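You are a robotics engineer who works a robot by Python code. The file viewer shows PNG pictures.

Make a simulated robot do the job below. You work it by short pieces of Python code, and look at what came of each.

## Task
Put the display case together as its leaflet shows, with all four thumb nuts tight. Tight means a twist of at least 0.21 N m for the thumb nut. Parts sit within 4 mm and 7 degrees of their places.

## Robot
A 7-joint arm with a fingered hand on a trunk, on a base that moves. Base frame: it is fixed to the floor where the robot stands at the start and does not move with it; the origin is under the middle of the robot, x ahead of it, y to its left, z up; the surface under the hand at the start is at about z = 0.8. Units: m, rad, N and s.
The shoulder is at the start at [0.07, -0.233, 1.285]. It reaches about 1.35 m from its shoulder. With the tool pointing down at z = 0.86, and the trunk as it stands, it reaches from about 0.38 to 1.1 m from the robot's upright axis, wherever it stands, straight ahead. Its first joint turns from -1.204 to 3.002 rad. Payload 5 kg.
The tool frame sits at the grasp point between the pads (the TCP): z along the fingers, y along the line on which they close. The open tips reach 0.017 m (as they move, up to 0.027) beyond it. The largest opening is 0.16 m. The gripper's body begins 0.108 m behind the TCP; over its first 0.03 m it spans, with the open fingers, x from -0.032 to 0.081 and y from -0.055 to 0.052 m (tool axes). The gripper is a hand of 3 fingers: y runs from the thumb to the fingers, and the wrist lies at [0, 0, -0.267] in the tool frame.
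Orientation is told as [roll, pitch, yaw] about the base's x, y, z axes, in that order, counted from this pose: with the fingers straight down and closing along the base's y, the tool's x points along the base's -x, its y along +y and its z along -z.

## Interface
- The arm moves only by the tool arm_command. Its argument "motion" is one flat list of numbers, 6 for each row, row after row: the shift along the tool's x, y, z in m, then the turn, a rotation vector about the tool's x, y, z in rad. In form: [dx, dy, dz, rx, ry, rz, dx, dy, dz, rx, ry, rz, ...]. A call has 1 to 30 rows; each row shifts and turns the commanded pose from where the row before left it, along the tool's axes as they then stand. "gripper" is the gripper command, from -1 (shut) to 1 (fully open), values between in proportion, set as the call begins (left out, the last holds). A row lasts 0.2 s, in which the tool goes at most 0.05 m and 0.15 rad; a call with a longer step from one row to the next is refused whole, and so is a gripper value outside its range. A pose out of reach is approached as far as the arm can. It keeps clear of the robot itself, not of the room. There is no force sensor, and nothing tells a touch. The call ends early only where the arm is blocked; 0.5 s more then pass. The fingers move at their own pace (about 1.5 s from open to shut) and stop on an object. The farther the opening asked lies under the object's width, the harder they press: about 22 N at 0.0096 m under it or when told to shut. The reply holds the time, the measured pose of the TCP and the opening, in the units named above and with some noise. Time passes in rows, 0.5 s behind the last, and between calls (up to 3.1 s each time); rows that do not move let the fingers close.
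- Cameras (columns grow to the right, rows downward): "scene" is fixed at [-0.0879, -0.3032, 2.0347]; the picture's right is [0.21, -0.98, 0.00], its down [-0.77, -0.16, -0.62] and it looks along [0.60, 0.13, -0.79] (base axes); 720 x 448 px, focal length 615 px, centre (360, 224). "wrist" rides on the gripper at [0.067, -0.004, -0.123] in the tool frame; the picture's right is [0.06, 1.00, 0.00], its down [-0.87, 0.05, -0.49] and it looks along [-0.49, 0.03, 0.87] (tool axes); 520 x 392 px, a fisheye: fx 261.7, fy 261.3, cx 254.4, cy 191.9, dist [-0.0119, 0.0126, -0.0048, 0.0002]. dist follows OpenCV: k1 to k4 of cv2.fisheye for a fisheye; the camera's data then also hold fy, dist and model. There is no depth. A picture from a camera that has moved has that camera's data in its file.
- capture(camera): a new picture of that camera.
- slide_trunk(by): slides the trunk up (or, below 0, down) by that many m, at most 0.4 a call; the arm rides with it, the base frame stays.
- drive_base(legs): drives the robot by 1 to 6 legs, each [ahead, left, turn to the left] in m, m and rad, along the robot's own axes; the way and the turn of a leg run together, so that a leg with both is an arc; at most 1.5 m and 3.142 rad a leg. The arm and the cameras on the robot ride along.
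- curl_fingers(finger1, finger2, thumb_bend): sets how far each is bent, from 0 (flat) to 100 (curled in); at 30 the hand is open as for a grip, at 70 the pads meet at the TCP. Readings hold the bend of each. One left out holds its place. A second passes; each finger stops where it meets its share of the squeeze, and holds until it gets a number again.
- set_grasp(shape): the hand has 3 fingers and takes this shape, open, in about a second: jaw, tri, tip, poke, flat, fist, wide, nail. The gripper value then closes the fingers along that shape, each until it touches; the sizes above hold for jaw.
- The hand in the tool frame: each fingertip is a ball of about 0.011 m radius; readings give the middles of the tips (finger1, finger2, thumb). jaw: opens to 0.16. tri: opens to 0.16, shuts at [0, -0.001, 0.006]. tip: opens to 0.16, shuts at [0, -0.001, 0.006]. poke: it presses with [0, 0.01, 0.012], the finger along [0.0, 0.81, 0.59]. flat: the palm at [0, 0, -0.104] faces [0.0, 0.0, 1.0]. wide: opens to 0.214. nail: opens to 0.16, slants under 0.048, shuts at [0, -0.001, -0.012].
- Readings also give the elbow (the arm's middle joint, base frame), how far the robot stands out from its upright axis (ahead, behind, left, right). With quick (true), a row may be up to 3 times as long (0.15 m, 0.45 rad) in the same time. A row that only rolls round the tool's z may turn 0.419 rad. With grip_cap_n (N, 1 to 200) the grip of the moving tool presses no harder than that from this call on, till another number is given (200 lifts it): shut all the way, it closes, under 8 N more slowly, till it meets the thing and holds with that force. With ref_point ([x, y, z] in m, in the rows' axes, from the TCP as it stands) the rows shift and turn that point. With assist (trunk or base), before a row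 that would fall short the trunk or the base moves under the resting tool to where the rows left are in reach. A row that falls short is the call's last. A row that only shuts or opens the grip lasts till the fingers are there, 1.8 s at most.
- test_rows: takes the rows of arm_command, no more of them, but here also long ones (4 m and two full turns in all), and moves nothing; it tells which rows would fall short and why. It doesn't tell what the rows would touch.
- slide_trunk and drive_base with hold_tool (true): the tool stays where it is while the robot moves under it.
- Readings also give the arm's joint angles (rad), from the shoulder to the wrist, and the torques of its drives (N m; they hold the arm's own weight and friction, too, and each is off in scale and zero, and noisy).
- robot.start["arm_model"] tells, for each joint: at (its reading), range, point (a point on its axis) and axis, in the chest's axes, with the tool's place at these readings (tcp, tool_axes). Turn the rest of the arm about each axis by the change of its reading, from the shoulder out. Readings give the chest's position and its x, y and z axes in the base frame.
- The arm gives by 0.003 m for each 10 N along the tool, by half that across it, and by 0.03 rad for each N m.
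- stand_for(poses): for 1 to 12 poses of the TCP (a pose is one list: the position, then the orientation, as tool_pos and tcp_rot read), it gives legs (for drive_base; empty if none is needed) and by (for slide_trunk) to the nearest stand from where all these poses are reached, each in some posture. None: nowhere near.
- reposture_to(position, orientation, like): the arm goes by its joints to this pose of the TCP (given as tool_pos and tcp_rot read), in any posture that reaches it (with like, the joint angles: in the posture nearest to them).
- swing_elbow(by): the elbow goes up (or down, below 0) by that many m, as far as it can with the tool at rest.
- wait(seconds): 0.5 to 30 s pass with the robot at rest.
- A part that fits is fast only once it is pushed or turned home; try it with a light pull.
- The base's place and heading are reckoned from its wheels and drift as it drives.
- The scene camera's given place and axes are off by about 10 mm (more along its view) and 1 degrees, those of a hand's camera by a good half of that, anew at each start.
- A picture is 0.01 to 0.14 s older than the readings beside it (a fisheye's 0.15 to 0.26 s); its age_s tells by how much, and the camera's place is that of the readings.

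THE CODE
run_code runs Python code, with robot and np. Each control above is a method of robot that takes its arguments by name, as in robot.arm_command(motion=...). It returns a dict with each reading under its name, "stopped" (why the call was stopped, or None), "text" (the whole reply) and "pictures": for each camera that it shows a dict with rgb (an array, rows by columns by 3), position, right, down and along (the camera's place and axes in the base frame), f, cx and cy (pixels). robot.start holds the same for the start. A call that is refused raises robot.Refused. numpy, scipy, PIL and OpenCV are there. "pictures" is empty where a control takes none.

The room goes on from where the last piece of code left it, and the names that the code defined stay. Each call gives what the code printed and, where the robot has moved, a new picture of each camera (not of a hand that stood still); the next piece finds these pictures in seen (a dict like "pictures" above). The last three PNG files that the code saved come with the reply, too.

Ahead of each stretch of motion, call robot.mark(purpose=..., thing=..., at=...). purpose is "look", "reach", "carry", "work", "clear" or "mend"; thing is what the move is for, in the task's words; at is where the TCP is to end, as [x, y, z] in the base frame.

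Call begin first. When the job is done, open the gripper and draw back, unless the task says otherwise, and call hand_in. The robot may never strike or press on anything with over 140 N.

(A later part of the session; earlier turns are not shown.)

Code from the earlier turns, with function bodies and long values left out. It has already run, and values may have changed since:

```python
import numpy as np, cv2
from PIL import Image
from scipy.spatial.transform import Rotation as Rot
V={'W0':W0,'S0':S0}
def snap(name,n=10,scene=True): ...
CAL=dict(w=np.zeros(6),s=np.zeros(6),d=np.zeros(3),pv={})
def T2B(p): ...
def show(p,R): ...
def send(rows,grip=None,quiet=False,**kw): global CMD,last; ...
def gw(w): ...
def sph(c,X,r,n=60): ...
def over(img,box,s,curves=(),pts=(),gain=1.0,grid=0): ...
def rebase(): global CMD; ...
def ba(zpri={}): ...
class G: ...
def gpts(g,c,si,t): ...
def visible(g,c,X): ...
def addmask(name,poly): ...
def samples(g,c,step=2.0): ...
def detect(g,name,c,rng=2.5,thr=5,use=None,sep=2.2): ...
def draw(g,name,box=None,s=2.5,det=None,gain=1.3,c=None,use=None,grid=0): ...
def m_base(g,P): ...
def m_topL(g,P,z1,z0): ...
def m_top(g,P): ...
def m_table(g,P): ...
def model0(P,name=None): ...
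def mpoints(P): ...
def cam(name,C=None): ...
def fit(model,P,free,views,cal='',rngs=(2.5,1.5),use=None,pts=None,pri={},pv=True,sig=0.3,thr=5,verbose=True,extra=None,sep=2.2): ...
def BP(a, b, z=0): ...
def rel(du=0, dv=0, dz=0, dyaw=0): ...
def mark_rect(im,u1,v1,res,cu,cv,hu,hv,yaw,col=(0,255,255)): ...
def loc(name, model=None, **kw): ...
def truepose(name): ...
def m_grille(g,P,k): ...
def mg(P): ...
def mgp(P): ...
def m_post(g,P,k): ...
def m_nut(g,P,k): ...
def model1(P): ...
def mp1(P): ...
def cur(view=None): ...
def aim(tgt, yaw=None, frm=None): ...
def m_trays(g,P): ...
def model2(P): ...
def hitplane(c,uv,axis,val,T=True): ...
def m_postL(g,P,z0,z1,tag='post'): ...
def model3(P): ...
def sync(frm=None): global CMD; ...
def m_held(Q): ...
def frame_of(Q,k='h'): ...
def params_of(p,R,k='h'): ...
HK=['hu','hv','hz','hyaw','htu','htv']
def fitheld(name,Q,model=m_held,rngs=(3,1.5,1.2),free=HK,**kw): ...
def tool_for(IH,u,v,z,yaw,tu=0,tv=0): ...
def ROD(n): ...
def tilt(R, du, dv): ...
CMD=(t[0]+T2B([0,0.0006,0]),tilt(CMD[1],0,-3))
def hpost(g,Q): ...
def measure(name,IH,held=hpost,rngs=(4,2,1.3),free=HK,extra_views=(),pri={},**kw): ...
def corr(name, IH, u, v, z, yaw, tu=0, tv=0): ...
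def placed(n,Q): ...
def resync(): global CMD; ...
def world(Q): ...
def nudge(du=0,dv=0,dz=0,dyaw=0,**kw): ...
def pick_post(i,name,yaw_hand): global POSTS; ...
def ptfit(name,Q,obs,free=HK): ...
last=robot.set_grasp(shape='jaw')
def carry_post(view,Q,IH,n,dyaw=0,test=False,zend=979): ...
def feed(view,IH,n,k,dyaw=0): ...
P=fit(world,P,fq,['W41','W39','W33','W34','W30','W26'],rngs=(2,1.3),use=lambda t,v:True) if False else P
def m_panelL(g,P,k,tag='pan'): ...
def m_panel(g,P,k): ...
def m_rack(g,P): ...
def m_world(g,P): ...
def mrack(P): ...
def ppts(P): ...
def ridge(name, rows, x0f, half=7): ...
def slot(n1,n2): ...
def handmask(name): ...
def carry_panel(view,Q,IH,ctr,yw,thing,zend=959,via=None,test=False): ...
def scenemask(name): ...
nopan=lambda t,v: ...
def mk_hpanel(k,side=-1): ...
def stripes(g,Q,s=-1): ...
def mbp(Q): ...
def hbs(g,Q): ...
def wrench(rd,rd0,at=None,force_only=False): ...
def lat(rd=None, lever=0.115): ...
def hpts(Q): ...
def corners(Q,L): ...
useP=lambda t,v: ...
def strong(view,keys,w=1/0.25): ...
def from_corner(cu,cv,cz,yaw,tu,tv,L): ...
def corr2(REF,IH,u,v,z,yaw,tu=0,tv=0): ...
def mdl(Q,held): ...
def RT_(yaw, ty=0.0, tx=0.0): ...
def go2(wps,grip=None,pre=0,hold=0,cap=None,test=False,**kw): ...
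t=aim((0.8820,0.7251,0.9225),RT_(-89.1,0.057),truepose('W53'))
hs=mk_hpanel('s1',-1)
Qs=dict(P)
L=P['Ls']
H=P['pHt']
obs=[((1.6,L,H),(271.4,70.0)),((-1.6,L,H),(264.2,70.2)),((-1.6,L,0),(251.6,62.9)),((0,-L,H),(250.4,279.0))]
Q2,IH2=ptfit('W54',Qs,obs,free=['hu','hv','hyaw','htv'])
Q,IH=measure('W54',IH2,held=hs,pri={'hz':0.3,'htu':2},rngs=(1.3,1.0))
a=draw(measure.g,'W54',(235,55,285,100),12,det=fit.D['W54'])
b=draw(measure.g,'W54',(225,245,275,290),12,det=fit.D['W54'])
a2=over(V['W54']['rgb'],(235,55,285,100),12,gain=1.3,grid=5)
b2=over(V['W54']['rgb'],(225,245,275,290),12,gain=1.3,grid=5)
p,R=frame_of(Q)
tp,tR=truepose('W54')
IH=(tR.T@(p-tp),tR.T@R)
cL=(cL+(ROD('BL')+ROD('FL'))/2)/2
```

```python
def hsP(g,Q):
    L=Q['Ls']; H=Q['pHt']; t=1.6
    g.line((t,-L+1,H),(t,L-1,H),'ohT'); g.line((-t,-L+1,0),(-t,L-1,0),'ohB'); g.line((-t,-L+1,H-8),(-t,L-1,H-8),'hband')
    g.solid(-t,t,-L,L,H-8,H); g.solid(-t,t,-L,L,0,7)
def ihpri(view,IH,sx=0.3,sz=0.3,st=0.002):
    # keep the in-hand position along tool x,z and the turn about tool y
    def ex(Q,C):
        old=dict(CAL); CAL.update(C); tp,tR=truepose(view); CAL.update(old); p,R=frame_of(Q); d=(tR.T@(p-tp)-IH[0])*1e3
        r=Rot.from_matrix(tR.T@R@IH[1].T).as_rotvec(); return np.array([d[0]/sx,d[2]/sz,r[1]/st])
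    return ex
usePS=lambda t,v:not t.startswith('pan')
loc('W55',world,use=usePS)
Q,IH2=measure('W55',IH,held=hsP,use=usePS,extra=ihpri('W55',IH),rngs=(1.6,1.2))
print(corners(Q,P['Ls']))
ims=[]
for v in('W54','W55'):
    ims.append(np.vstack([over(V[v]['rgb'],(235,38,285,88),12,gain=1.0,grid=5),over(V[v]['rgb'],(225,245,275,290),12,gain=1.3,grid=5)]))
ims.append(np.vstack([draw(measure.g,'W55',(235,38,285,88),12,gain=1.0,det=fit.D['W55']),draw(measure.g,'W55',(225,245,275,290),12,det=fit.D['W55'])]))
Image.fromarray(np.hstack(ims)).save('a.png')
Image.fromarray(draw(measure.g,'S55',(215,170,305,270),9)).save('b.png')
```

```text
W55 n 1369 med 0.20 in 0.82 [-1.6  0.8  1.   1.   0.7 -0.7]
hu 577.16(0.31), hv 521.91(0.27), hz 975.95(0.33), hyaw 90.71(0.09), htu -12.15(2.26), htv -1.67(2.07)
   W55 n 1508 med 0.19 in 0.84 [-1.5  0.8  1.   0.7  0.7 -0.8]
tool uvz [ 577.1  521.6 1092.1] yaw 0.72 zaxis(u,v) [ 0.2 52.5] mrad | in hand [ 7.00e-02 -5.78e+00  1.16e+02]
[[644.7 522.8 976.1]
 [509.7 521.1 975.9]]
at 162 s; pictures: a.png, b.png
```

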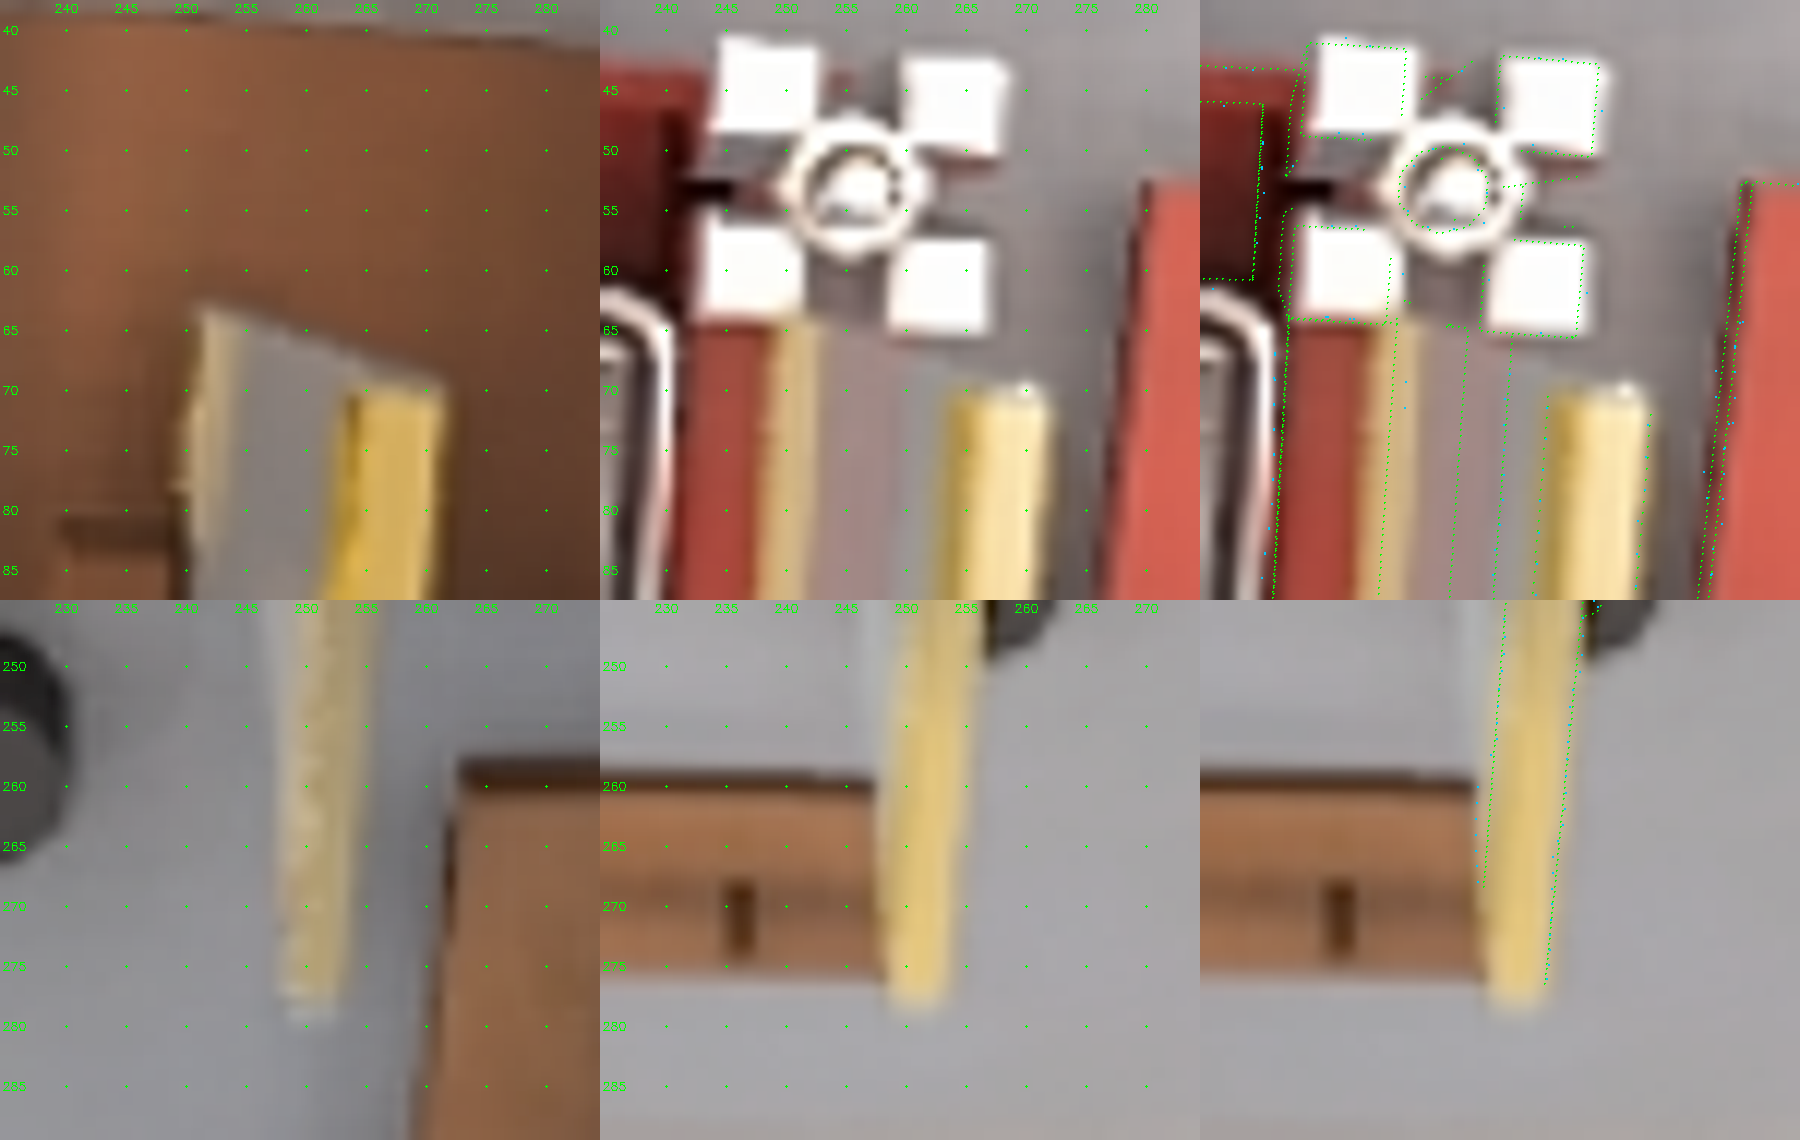

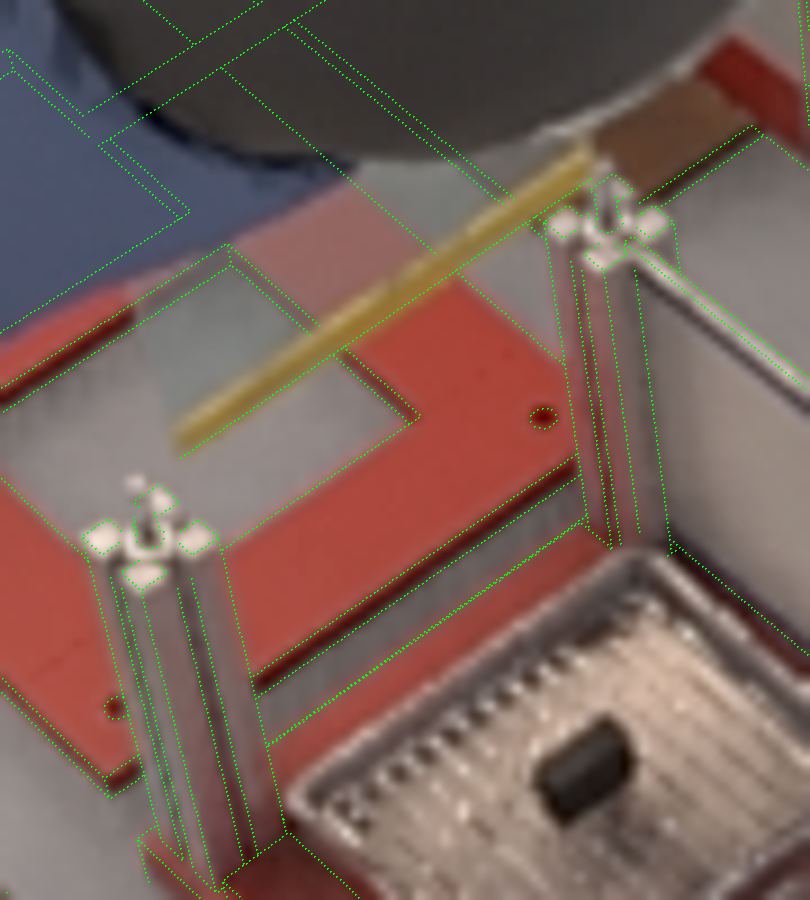

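```python
obs=[((1.6,L-0.7,H),(271.9,70.3)),((-1.6,L-0.7,0),(249.2,63.7)),((0,-L+0.3,H),(250.9,278.7))]
Q2,IH2=ptfit('W55',Q,obs,free=['hu','hv','hyaw','htu'])
Q,IH2=measure('W55',IH2,held=hsP,use=usePS,extra=ihpri('W55',IH),rngs=(1.2,1.0),free=list(HK)+['qFLu','qFLv','qFLyaw'])
print(corners(Q,P['Ls']),IH2[0]*1e3)
Image.fromarray(np.hstack([draw(measure.g,'W55',(235,38,285,88),12,gain=1.0,det=fit.D['W55']),draw(measure.g,'W55',(230,120,280,170),12,det=fit.D['W55'])])).save('a.png')
```

```text
{'hu': np.float64(577.2), 'hv': np.float64(520.5), 'hz': np.float64(976.0), 'hyaw': np.float64(90.8), 'htu': np.float64(-23.5), 'htv': np.float64(-1.7)} 1.35
hu 576.97(0.32), hv 520.45(0.20), hz 975.95(0.33), hyaw 90.70(0.09), htu -26.56(1.51), htv -2.54(2.10), qFLu 499.75(0.14), qFLv 524.20(0.17), qFLyaw 0.00(0.63)
   W55 n 1549 med 0.18 in 0.89 [-1.2  0.4  0.8  0.   0.3 -1.3]
tool uvz [ 576.8  521.8 1092.2] yaw 0.73 zaxis(u,v) [ 1.  51.9] mrad | in hand [ 7.0000e-02 -7.3900e+00  1.1601e+02]
[[644.5 521.3 976.1]
 [509.5 519.6 975.8]] [ 6.95181452e-02 -7.39415497e+00  1.16011023e+02]
at 162 s; pictures: a.png
```

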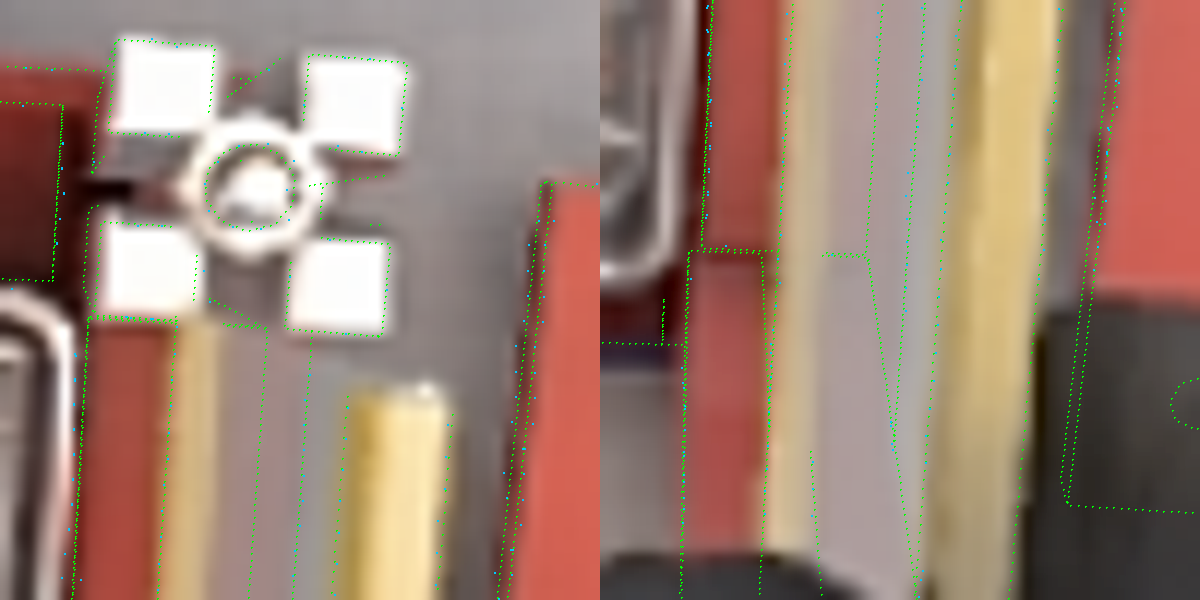

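```python
P.update({k:Q[k] for k in('qFLu','qFLv','qFLyaw')})
IH=IH2; REF=(CMD,truepose('W55'))
a=corr2(REF,IH,574.9,524.9,968,90.8,0,0); b=corr2(REF,IH,574.9,524.9,955,90.8,0,0)
go2([a,b],v=0.009,hold=2)
snap('56'); scenemask('S56')
def mside(v,IH,free=[],held=None,rngs=(1.4,1.0)):
    loc(v,world,use=usePS,verbose=False)
    Q,IH2=measure(v,IH,held=held or hsP,use=usePS,extra=ihpri(v,IH),rngs=rngs,free=list(HK)+free)
    print(corners(Q,P['Ls'])); return Q,IH2
Q,IH2=mside('W56',IH,['qFLu','qFLv','qFLyaw'])
def viewside(v,v0):
    ims=[np.vstack([over(V[x]['rgb'],(232,38,285,88),11,gain=1.0,grid=5),over(V[x]['rgb'],(225,245,278,290),11,gain=1.3,grid=5)]) for x in (v0,v)]
    ims.append(np.vstack([draw(measure.g,v,(232,38,285,88),11,gain=1.0,det=fit.D[v]),draw(measure.g,v,(225,245,278,290),11,det=fit.D[v])]))
    Image.fromarray(np.hstack(ims)).save('a.png')
viewside('W56','W55')
Image.fromarray(draw(measure.g,'S56',(215,170,305,270),9)).save('b.png')
```

```text
t 163.2 cmd  uvz [ 573.6  526.3 1070.9] yaw 1.06 zaxis(u,v) [-1.9 85.6] mrad
   meas uvz [ 574.9  525.8 1070.7] yaw 0.78 zaxis(u,v) [-4.2 85.8] mrad w 0.0 bend [70.0, 70.0, 71.0]
   q [0.248, 2.129, -0.417, 2.133, -1.077, 0.398, 1.412] tau [9.44, 58.37, 15.48, -9.13, 0.53, -0.01, 0.07]
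hu 574.21(0.32), hv 526.35(0.20), hz 955.35(0.32), hyaw 90.72(0.09), htu 4.10(1.58), htv 3.12(2.10), qFLu 499.83(0.14), qFLv 524.55(0.17), qFLyaw 0.33(0.53)
   W56 n 1505 med 0.18 in 0.89 [-1.2  0.5 -1.3 -0.2 -0.2 -0.8]
tool uvz [ 574.7  524.1 1071.6] yaw 0.71 zaxis(u,v) [-4.7 83.1] mrad | in hand [ 7.0000e-02 -7.4600e+00  1.1602e+02]
[[641.7 527.2 955.1]
 [506.7 525.5 955.6]]
at 163 s; pictures: scene, wrist, a.png, b.png
```

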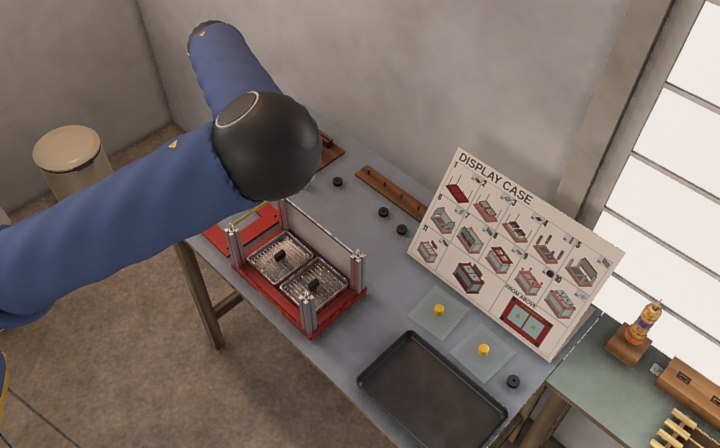

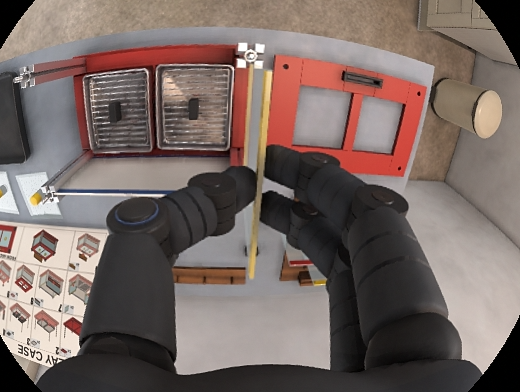

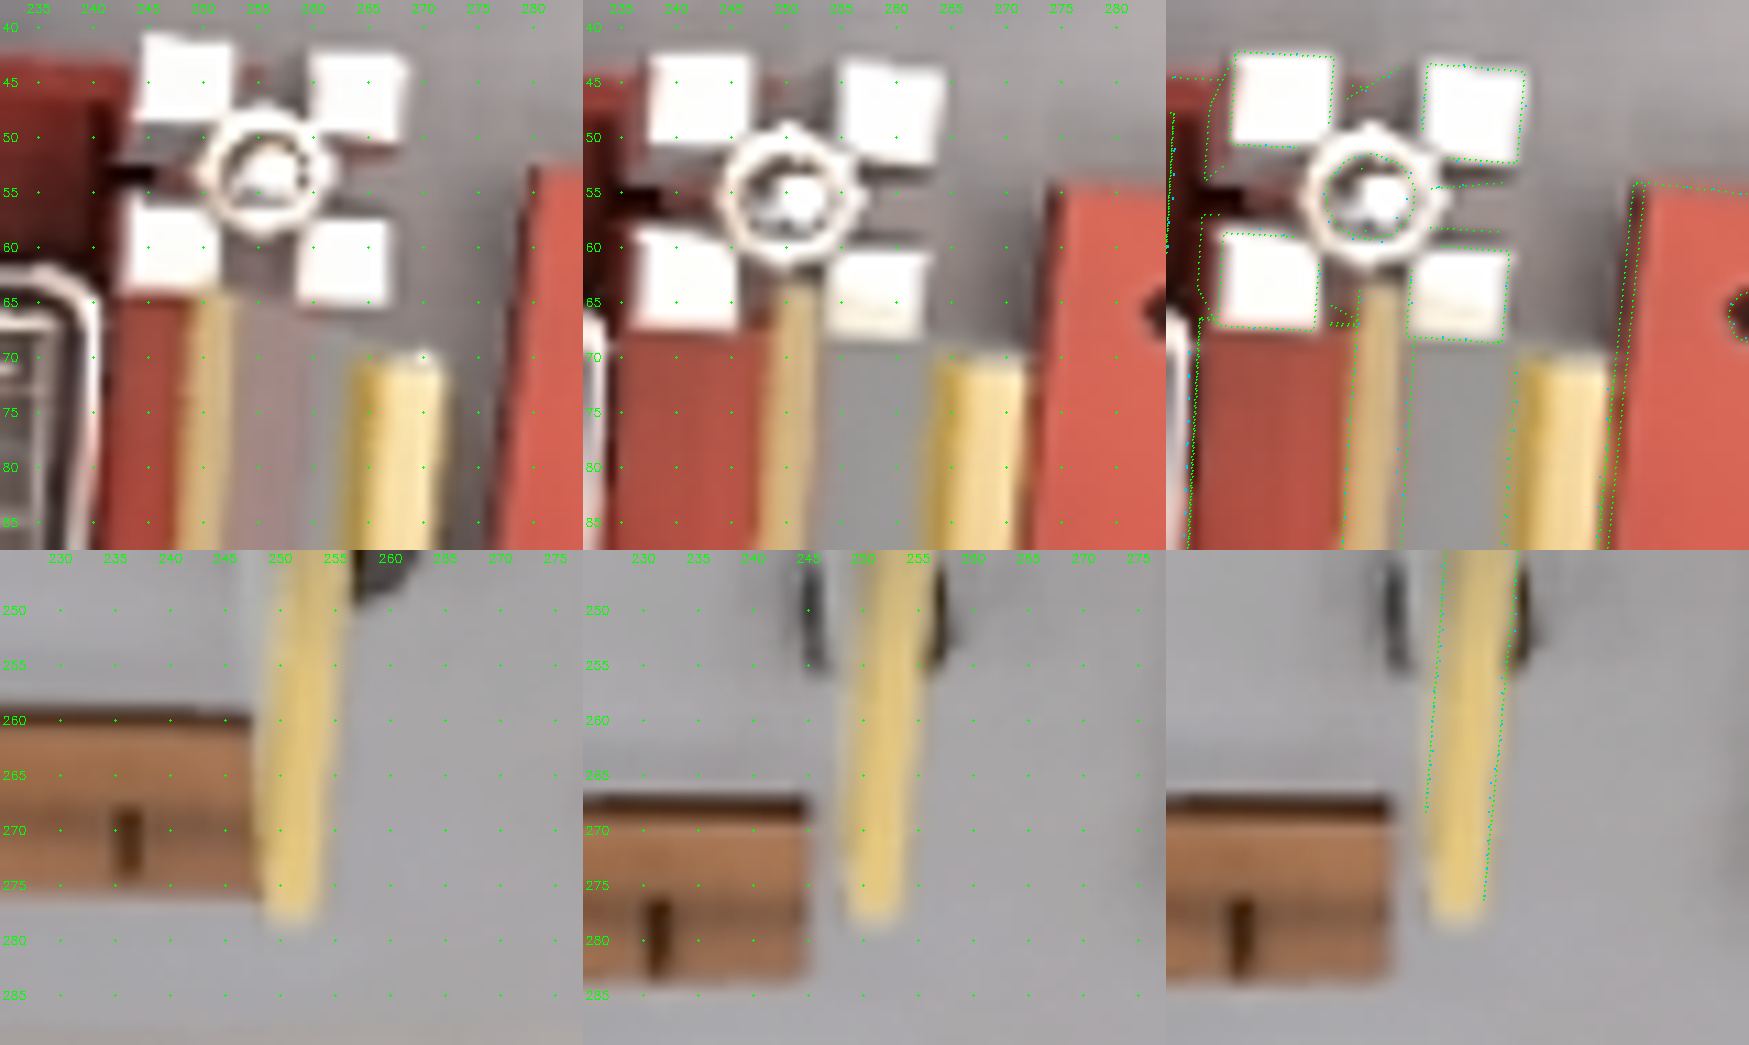

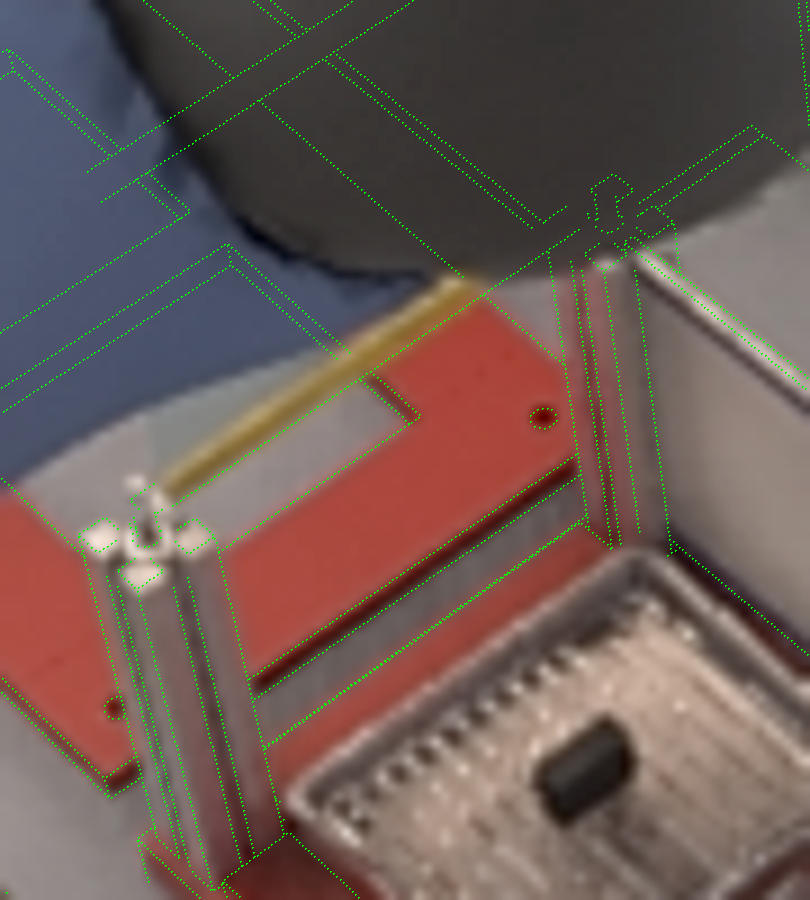

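```python
IH=IH2; REF=(CMD,truepose('W56'))
a=corr2(REF,IH,574.7,525.2,952.5,90.72,3,2); b=corr2(REF,IH,574.7,525.2,942,90.72,3,2)
rd0=last
go2([a,b],v=0.005,hold=2)
snap('57'); print(lat(),wrench(last,rd0))
Q,IH2=mside('W57',IH,['qFLu','qFLv','qFLyaw'])
viewside('W57','W56')
```

```text
t 164.3 cmd  uvz [ 574.   525.2 1057.6] yaw 1.07 zaxis(u,v) [-0.8 84.5] mrad
   meas uvz [ 574.9  525.4 1058.8] yaw 0.67 zaxis(u,v) [-4.  85.9] mrad w 0.0 bend [71.0, 71.0, 71.0]
   q [0.237, 2.121, -0.431, 2.136, -1.059, 0.377, 1.414] tau [10.46, 60.26, 16.01, -7.45, 0.4, -0.06, 0.03]
[-0.3 -0.9] ([array([ 5.83,  2.84, -2.29]), array([-0.88,  1.63,  0.09])], array([ 0.2, -0.4,  0.1, -0. , -0.1, -0. , -0. ]))
hu 575.00(0.32), hv 525.60(0.20), hz 941.06(0.32), hyaw 90.67(0.09), htu 8.11(1.57), htv 4.00(2.10), qFLu 499.87(0.13), qFLv 524.32(0.15), qFLyaw 0.13(0.47)
   W57 n 1530 med 0.18 in 0.88 [-0.7 -0.8 -0.3  0.5  0.4  1.1]
tool uvz [ 575.6  523.1 1057.3] yaw 0.72 zaxis(u,v) [-5.5 83.8] mrad | in hand [ 7.0000e-02 -7.2700e+00  1.1603e+02]
[[642.5 526.4 940.8]
 [507.5 524.8 941.3]]
at 164 s; pictures: scene, wrist, a.png
```

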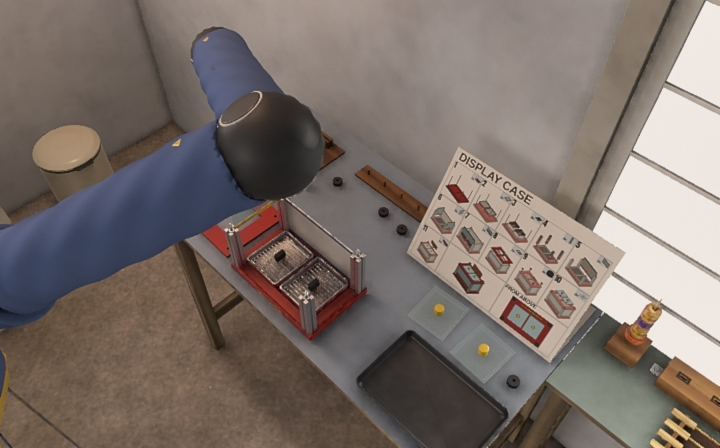

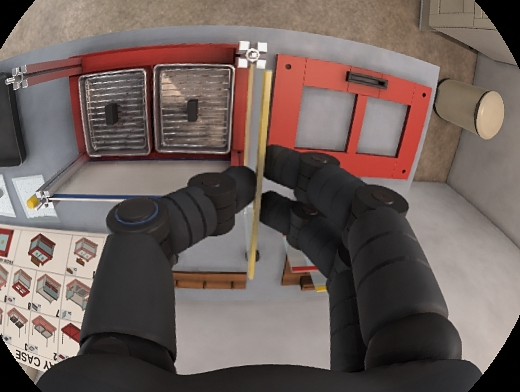

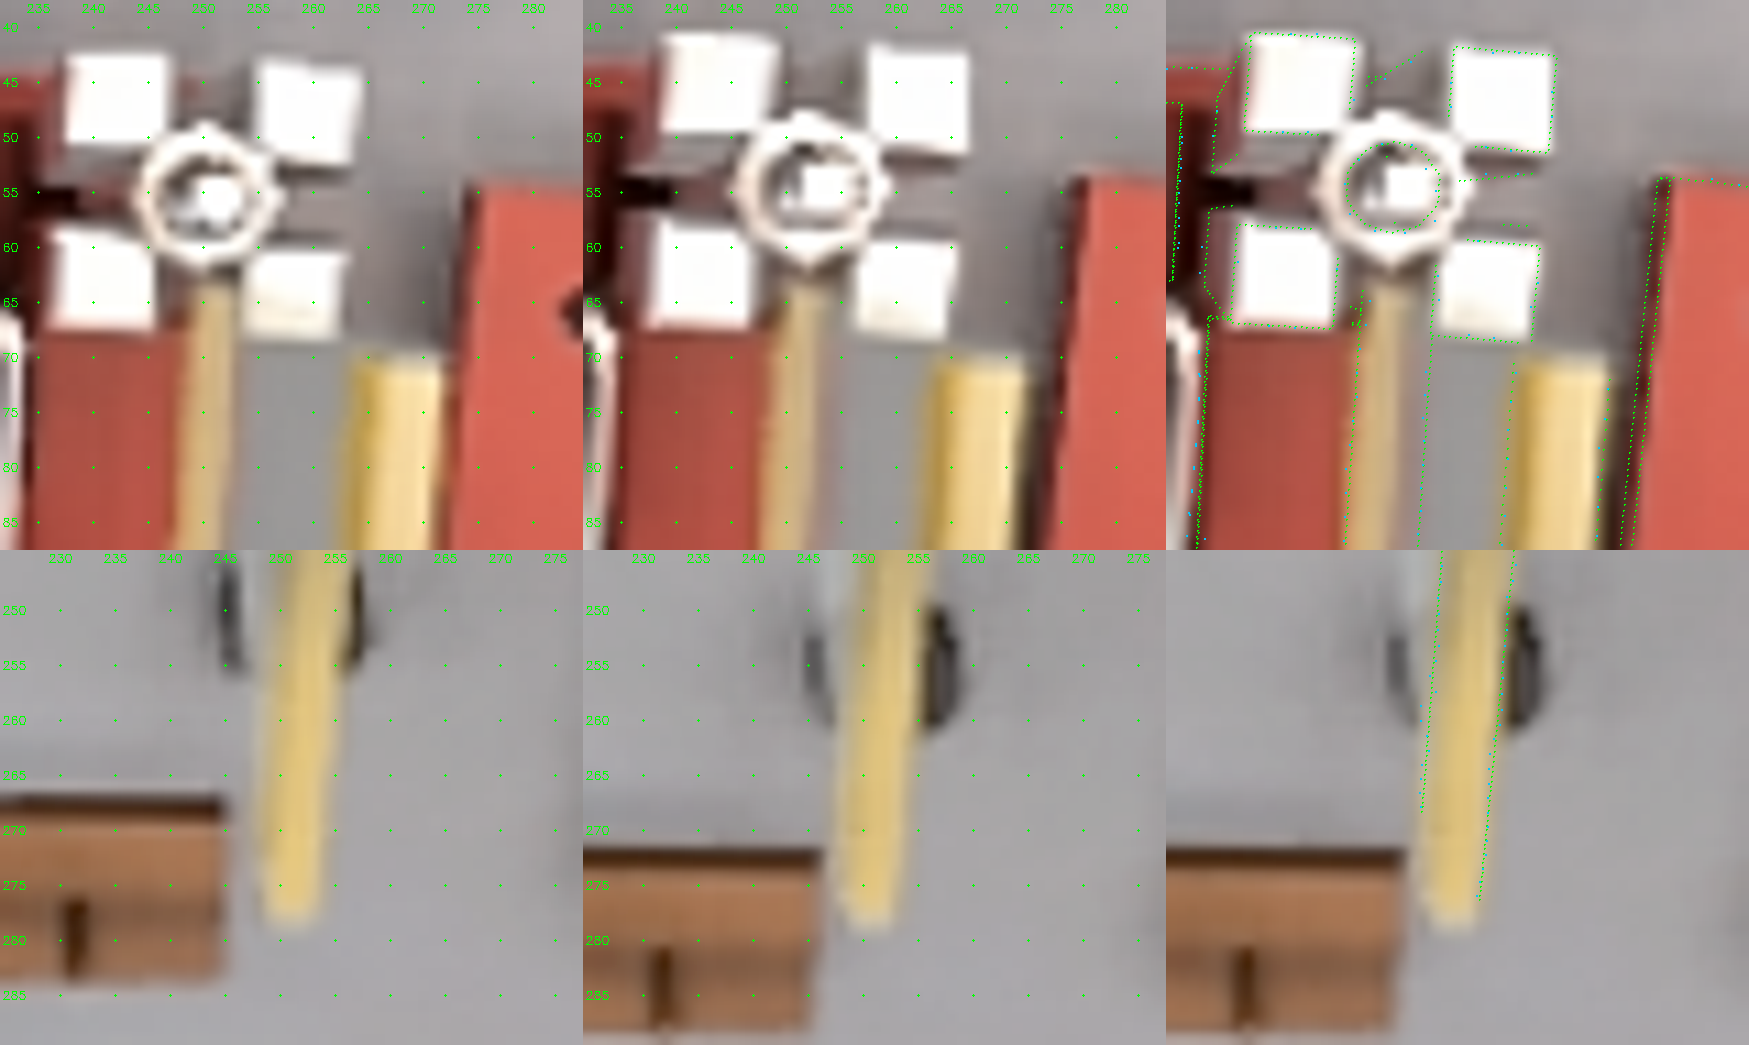

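```python
IH=IH2; REF=(CMD,truepose('W57'))
a=corr2(REF,IH,574.9,525.2,838,90.72,2,2); b=corr2(REF,IH,574.9,525.2,828.6,90.72,2,2)
rd0=last
go2([a,b],v=[0.02,0.005],blend=0.004,hold=2)
snap('58'); print(lat(),wrench(last,rd0))
Q,IH2=mside('W58',IH,['qFLu','qFLv','qFLyaw'])
viewside('W58','W57')
```

```text
t 166.4 cmd  uvz [573.7 525.5 945.1] yaw 1.12 zaxis(u,v) [ 1.2 78.4] mrad
   meas uvz [574.3 525.2 945.5] yaw 0.84 zaxis(u,v) [-1.2 79.9] mrad w 0.0 bend [71.0, 71.0, 71.0]
   q [0.161, 1.983, -0.497, 2.136, -1.009, 0.183, 1.408] tau [11.5, 63.78, 15.91, -4.54, 0.55, 0.03, -0.01]
[-0.1 -1.2] ([array([10.4 , 10.77, -5.24]), array([-4.  ,  2.85,  0.15])], array([ 0.8, -0.8, -0.1, -0. , -0.1, -0. , -0. ]))
hu 574.79(0.30), hv 525.88(1.47), hz 828.36(0.33), hyaw 90.75(0.10), htu 2.37(12.61), htv -1.42(2.07), qFLu 499.62(0.10), qFLv 524.24(0.08), qFLyaw 0.24(0.18)
   W58 n 1698 med 0.18 in 0.83 [-0.8 -0.4  0.6  0.5  1.   1.3]
tool uvz [574.8 524.1 944.6] yaw 0.76 zaxis(u,v) [-0.2 77.5] mrad | in hand [ 7.0000e-02 -7.2600e+00  1.1603e+02]
[[642.3 526.8 828.5]
 [507.3 525.  828.3]]
at 166 s; pictures: scene, wrist, a.png
```

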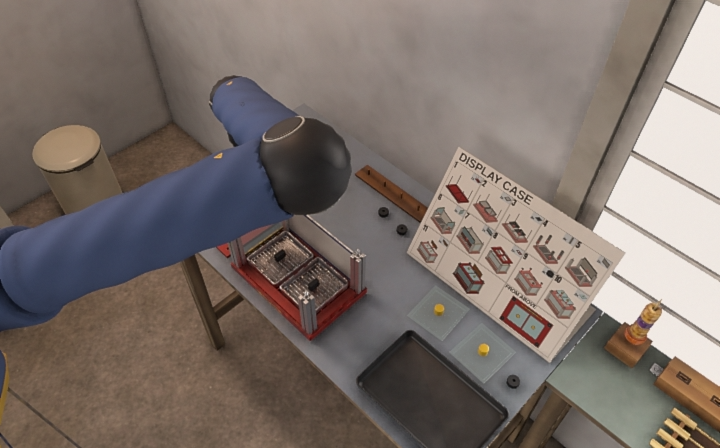

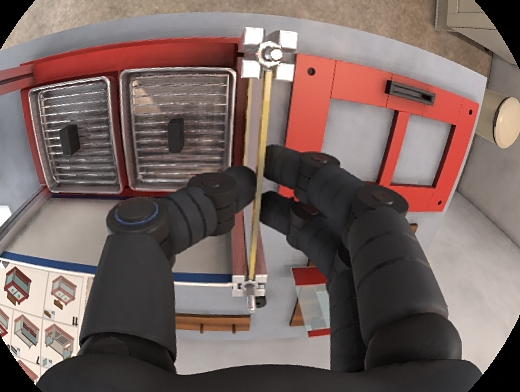

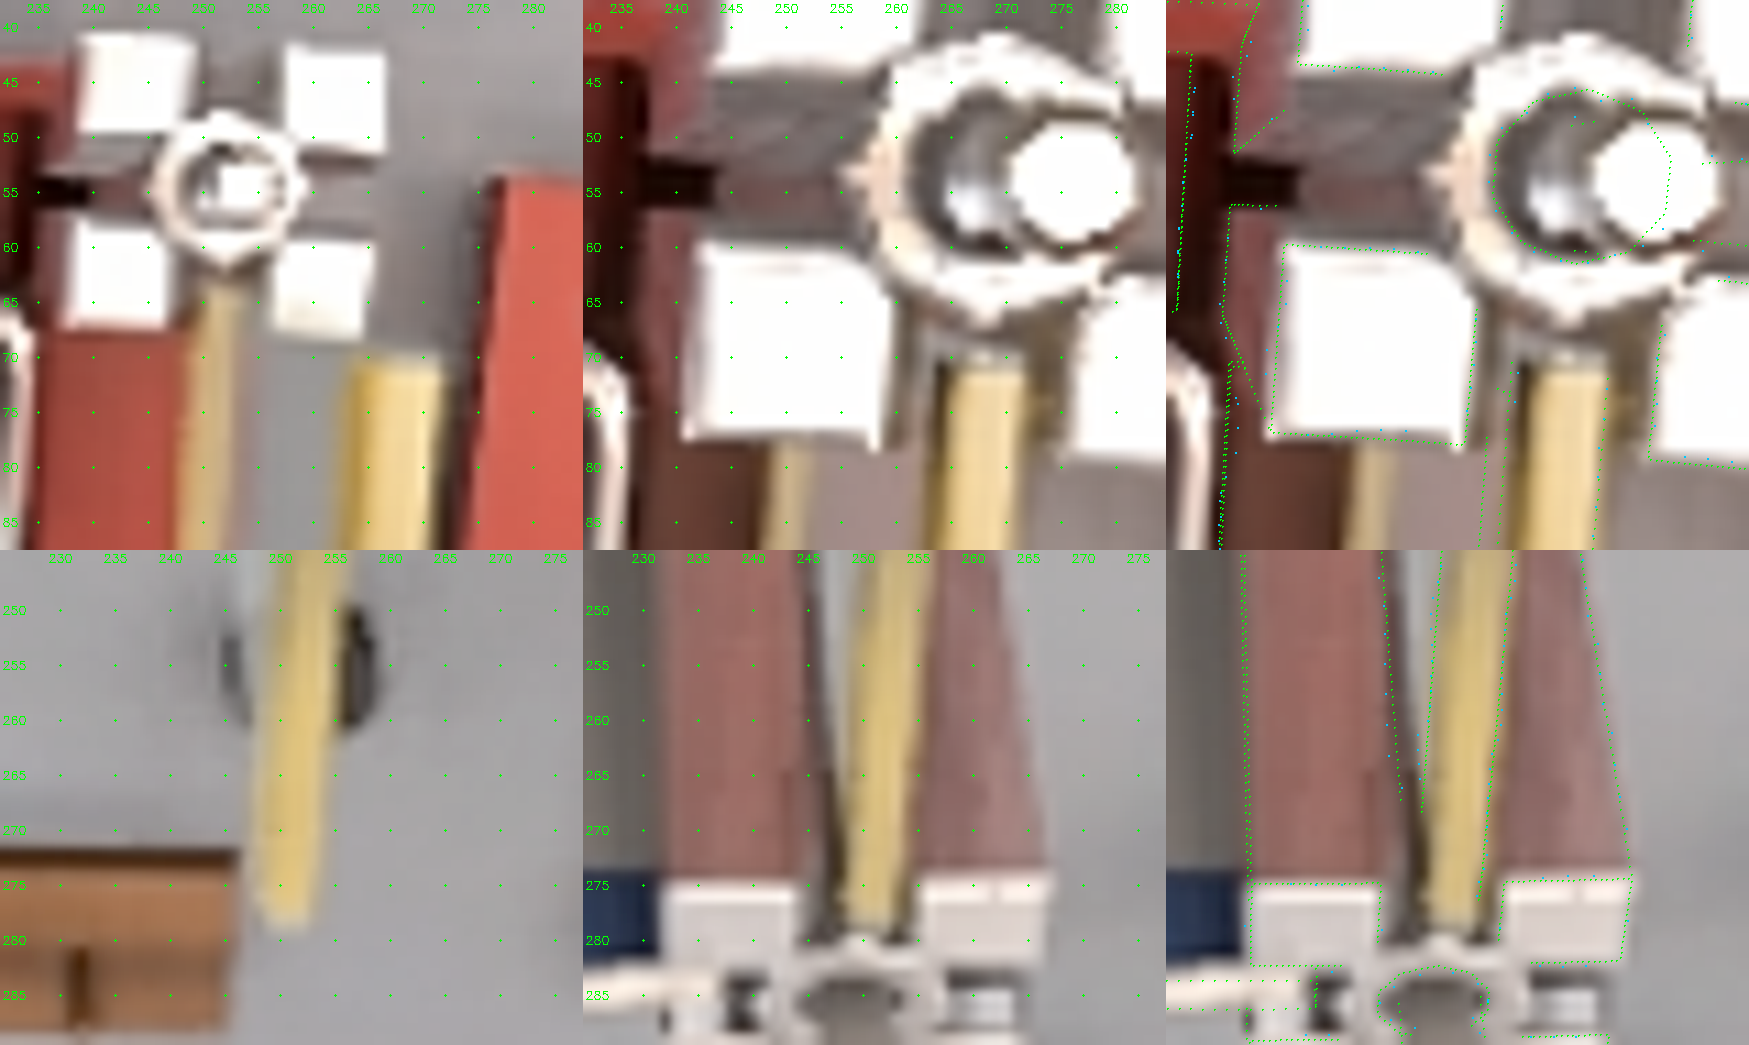

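```python
P.update({k:Q[k] for k in('qFLu','qFLv','qFLyaw')})
P.update(s1u=574.8,s1v=525.3,s1z=828.9,s1yaw=90.75,s1tu=0,s1tv=0); INCASE=['bp','s1']
Rp=RT_(-89,0.07)
wps=[rel(0,0,58),((0.8307,0.7272,1.0),Rp),((0.8300,0.7272,0.955),Rp)]
go2(wps,test=True,v=[0.025,0.045,0.02],blend=[0.02,0.035])
robot.mark(purpose='clear',thing='side pane',at=list(T2B(wps[0][0])))
send([np.zeros(6)],gw(0.018),quiet=True)
robot.mark(purpose='reach',thing='side pane',at=list(T2B((0.8307,0.7246,0.9225))))
go2(wps,hold=2,v=[0.025,0.045,0.02],blend=[0.02,0.035])
snap('59'); scenemask('S59')
loc('W59',world,use=usePS)
Q=dict(P); Q['s2u']=831.2
Q=fit(world,Q,['s2u','s2v','s2yaw','s2tv'],['W59'],rngs=(1.5,1.2),pri={'s2tv':(0,15)})
a=draw(world(Q),'W59',(225,45,290,260),6,det=fit.D['W59']); b=over(V['W59']['rgb'],(225,45,290,260),6,gain=1.3,grid=10)
Image.fromarray(np.hstack([a,b])).save('a.png'); print(show(*truepose('W59')))
```

```text
17 every row is in reach
fingertips at the last pose, as now bent (base frame): [[1.11, 0.155, 0.95], [1.094, 0.13, 0.95], [1.086, 0.153, 0.951]]
t 171.7 cmd  uvz [830.  727.2 955. ] yaw -89.00 zaxis(u,v) [69.9  1.2] mrad
   meas uvz [831.4 727.4 954.9] yaw -89.17 zaxis(u,v) [70.9  4. ] mrad w 0.0178 bend [65.0, 66.0, 65.0]
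   q [-0.876, 2.21, 0.386, 1.377, -1.026, 0.422, 2.838] tau [35.02, 37.95, 14.76, -10.28, 0.18, -0.04, 0.07]

   W59 n 1082 med 0.15 in 0.89 [-0.5  1.   0.2 -2.1 -1.   0.8]
s2u 830.72(0.53), s2v 724.14(0.45), s2yaw 0.89(0.12), s2tv 1.99(4.52)
   W59 n 1519 med 0.17 in 0.88 [-0.8  1.   0.1 -2.  -0.2  1.1]
uvz [829.1 724.7 954.9] yaw -89.18 zaxis(u,v) [68.2  2. ] mrad
at 172 s; pictures: scene, wrist, a.png
```

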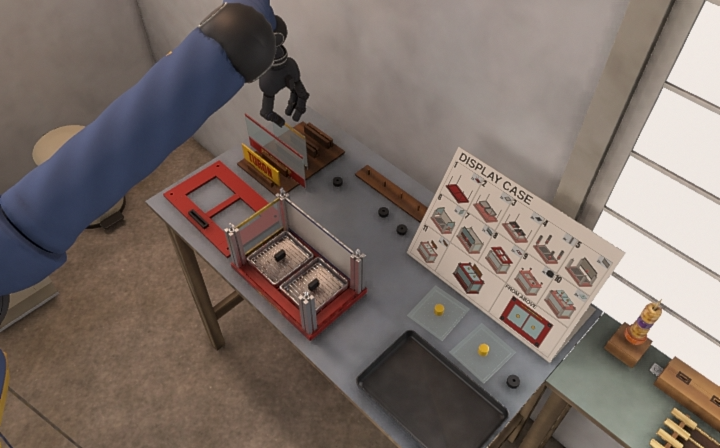

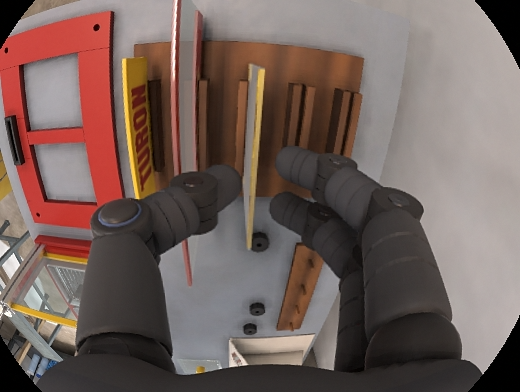

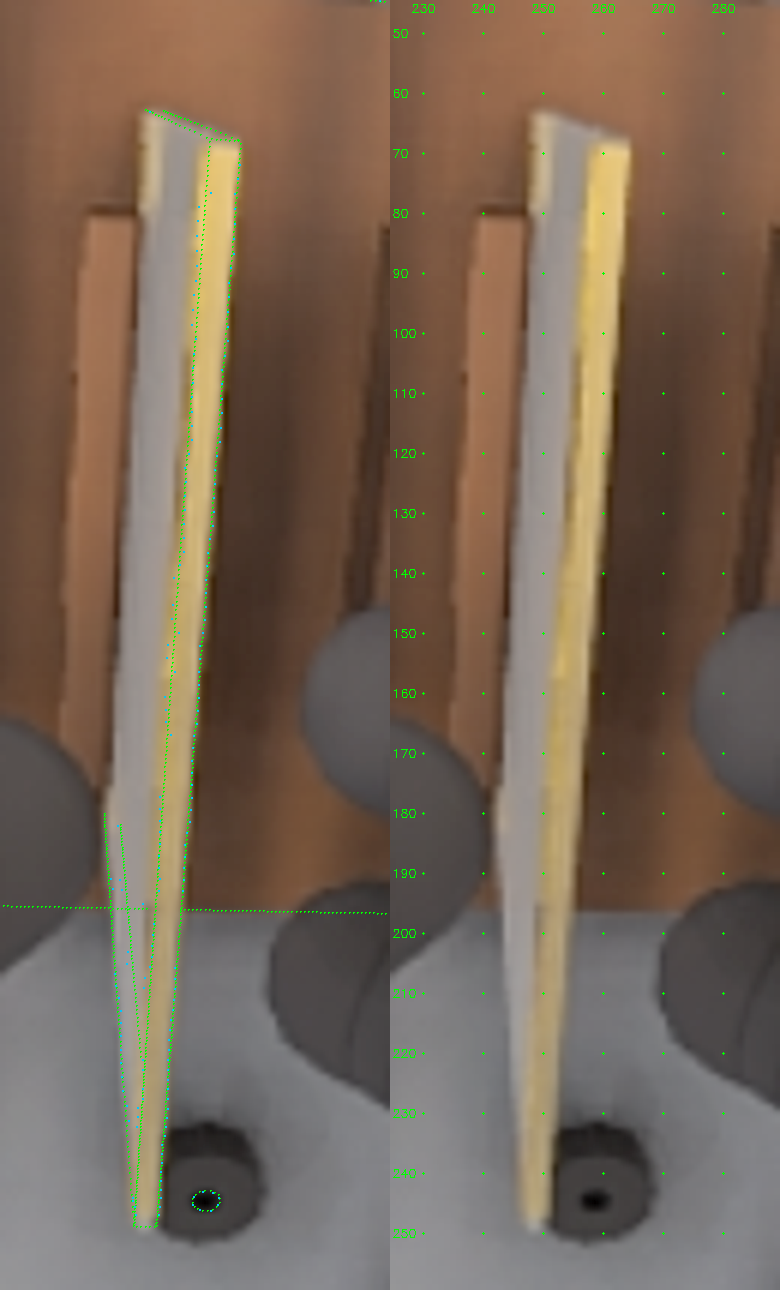

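```python
P.update({k:Q[k] for k in('s2u','s2yaw','s2tv')}); P['s2v']=724.45
t=aim((0.8296,0.7246,0.9225),RT_(-89.1,0.07),truepose('W59'))
go2([t],v=0.014,hold=1)
send([np.zeros(6)],-1,grip_cap_n=22)
snap('60',scene=False)
RACK=['fp']
loc('W60',world,use=usePS)
tp,tR=truepose('W60'); Qs=dict(P); Qs.update(zip(HK,[P['s2'+x] for x in('u','v','z','yaw','tu','tv')])); p,R=frame_of(Qs)
IH=(tR.T@(p-tp),tR.T@R); print(IH[0]*1e3)
Q,IH=measure('W60',IH,held=hs,pri={'hz':0.3,'htu':2,'hv':0.6},rngs=(1.3,1.0),use=usePS)
viewside('W60','W54')
```

```text
t 173.2 cmd  uvz [830.5 727.1 922.6] yaw -88.92 zaxis(u,v) [71.7  0.4] mrad
   meas uvz [831.5 726.2 923.3] yaw -89.06 zaxis(u,v) [73.  -3.8] mrad w 0.0178 bend [65.0, 66.0, 65.0]
   q [-0.927, 2.206, 0.394, 1.374, -0.99, 0.396, 2.852] tau [36.53, 34.43, 13.66, -10.01, -0.07, -0.07, 0.11]
t 174.9 cmd  uvz [830.5 727.1 922.6] yaw -88.92 zaxis(u,v) [71.7  0.4] mrad
   meas uvz [831.6 726.3 923.3] yaw -89.06 zaxis(u,v) [75.  -3.8] mrad w 0.0 bend [71.0, 71.0, 70.0]
   q [-0.927, 2.206, 0.394, 1.374, -0.99, 0.394, 2.854] tau [35.67, 36.52, 14.38, -9.17, 0.27, -0.15, 0.03]

   W60 n 1136 med 0.17 in 0.89 [-1.3  0.5  0.  -0.2 -0.5 -0. ]
[  0.84679052  -8.34255999 114.60464559]
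hu 830.74(0.45), hv 724.65(0.23), hz 807.04(0.25), hyaw 0.89(0.08), htu -0.41(1.64), htv 7.09(3.96)
   W60 n 1305 med 0.17 in 0.93 [-1.3  0.5  0.  -0.1 -0.5  0. ]
tool uvz [830.7 724.2 922.1] yaw -89.16 zaxis(u,v) [72.8 -4. ] mrad | in hand [  1.03  -8.34 114.8 ]
at 175 s; pictures: scene, wrist, a.png
```

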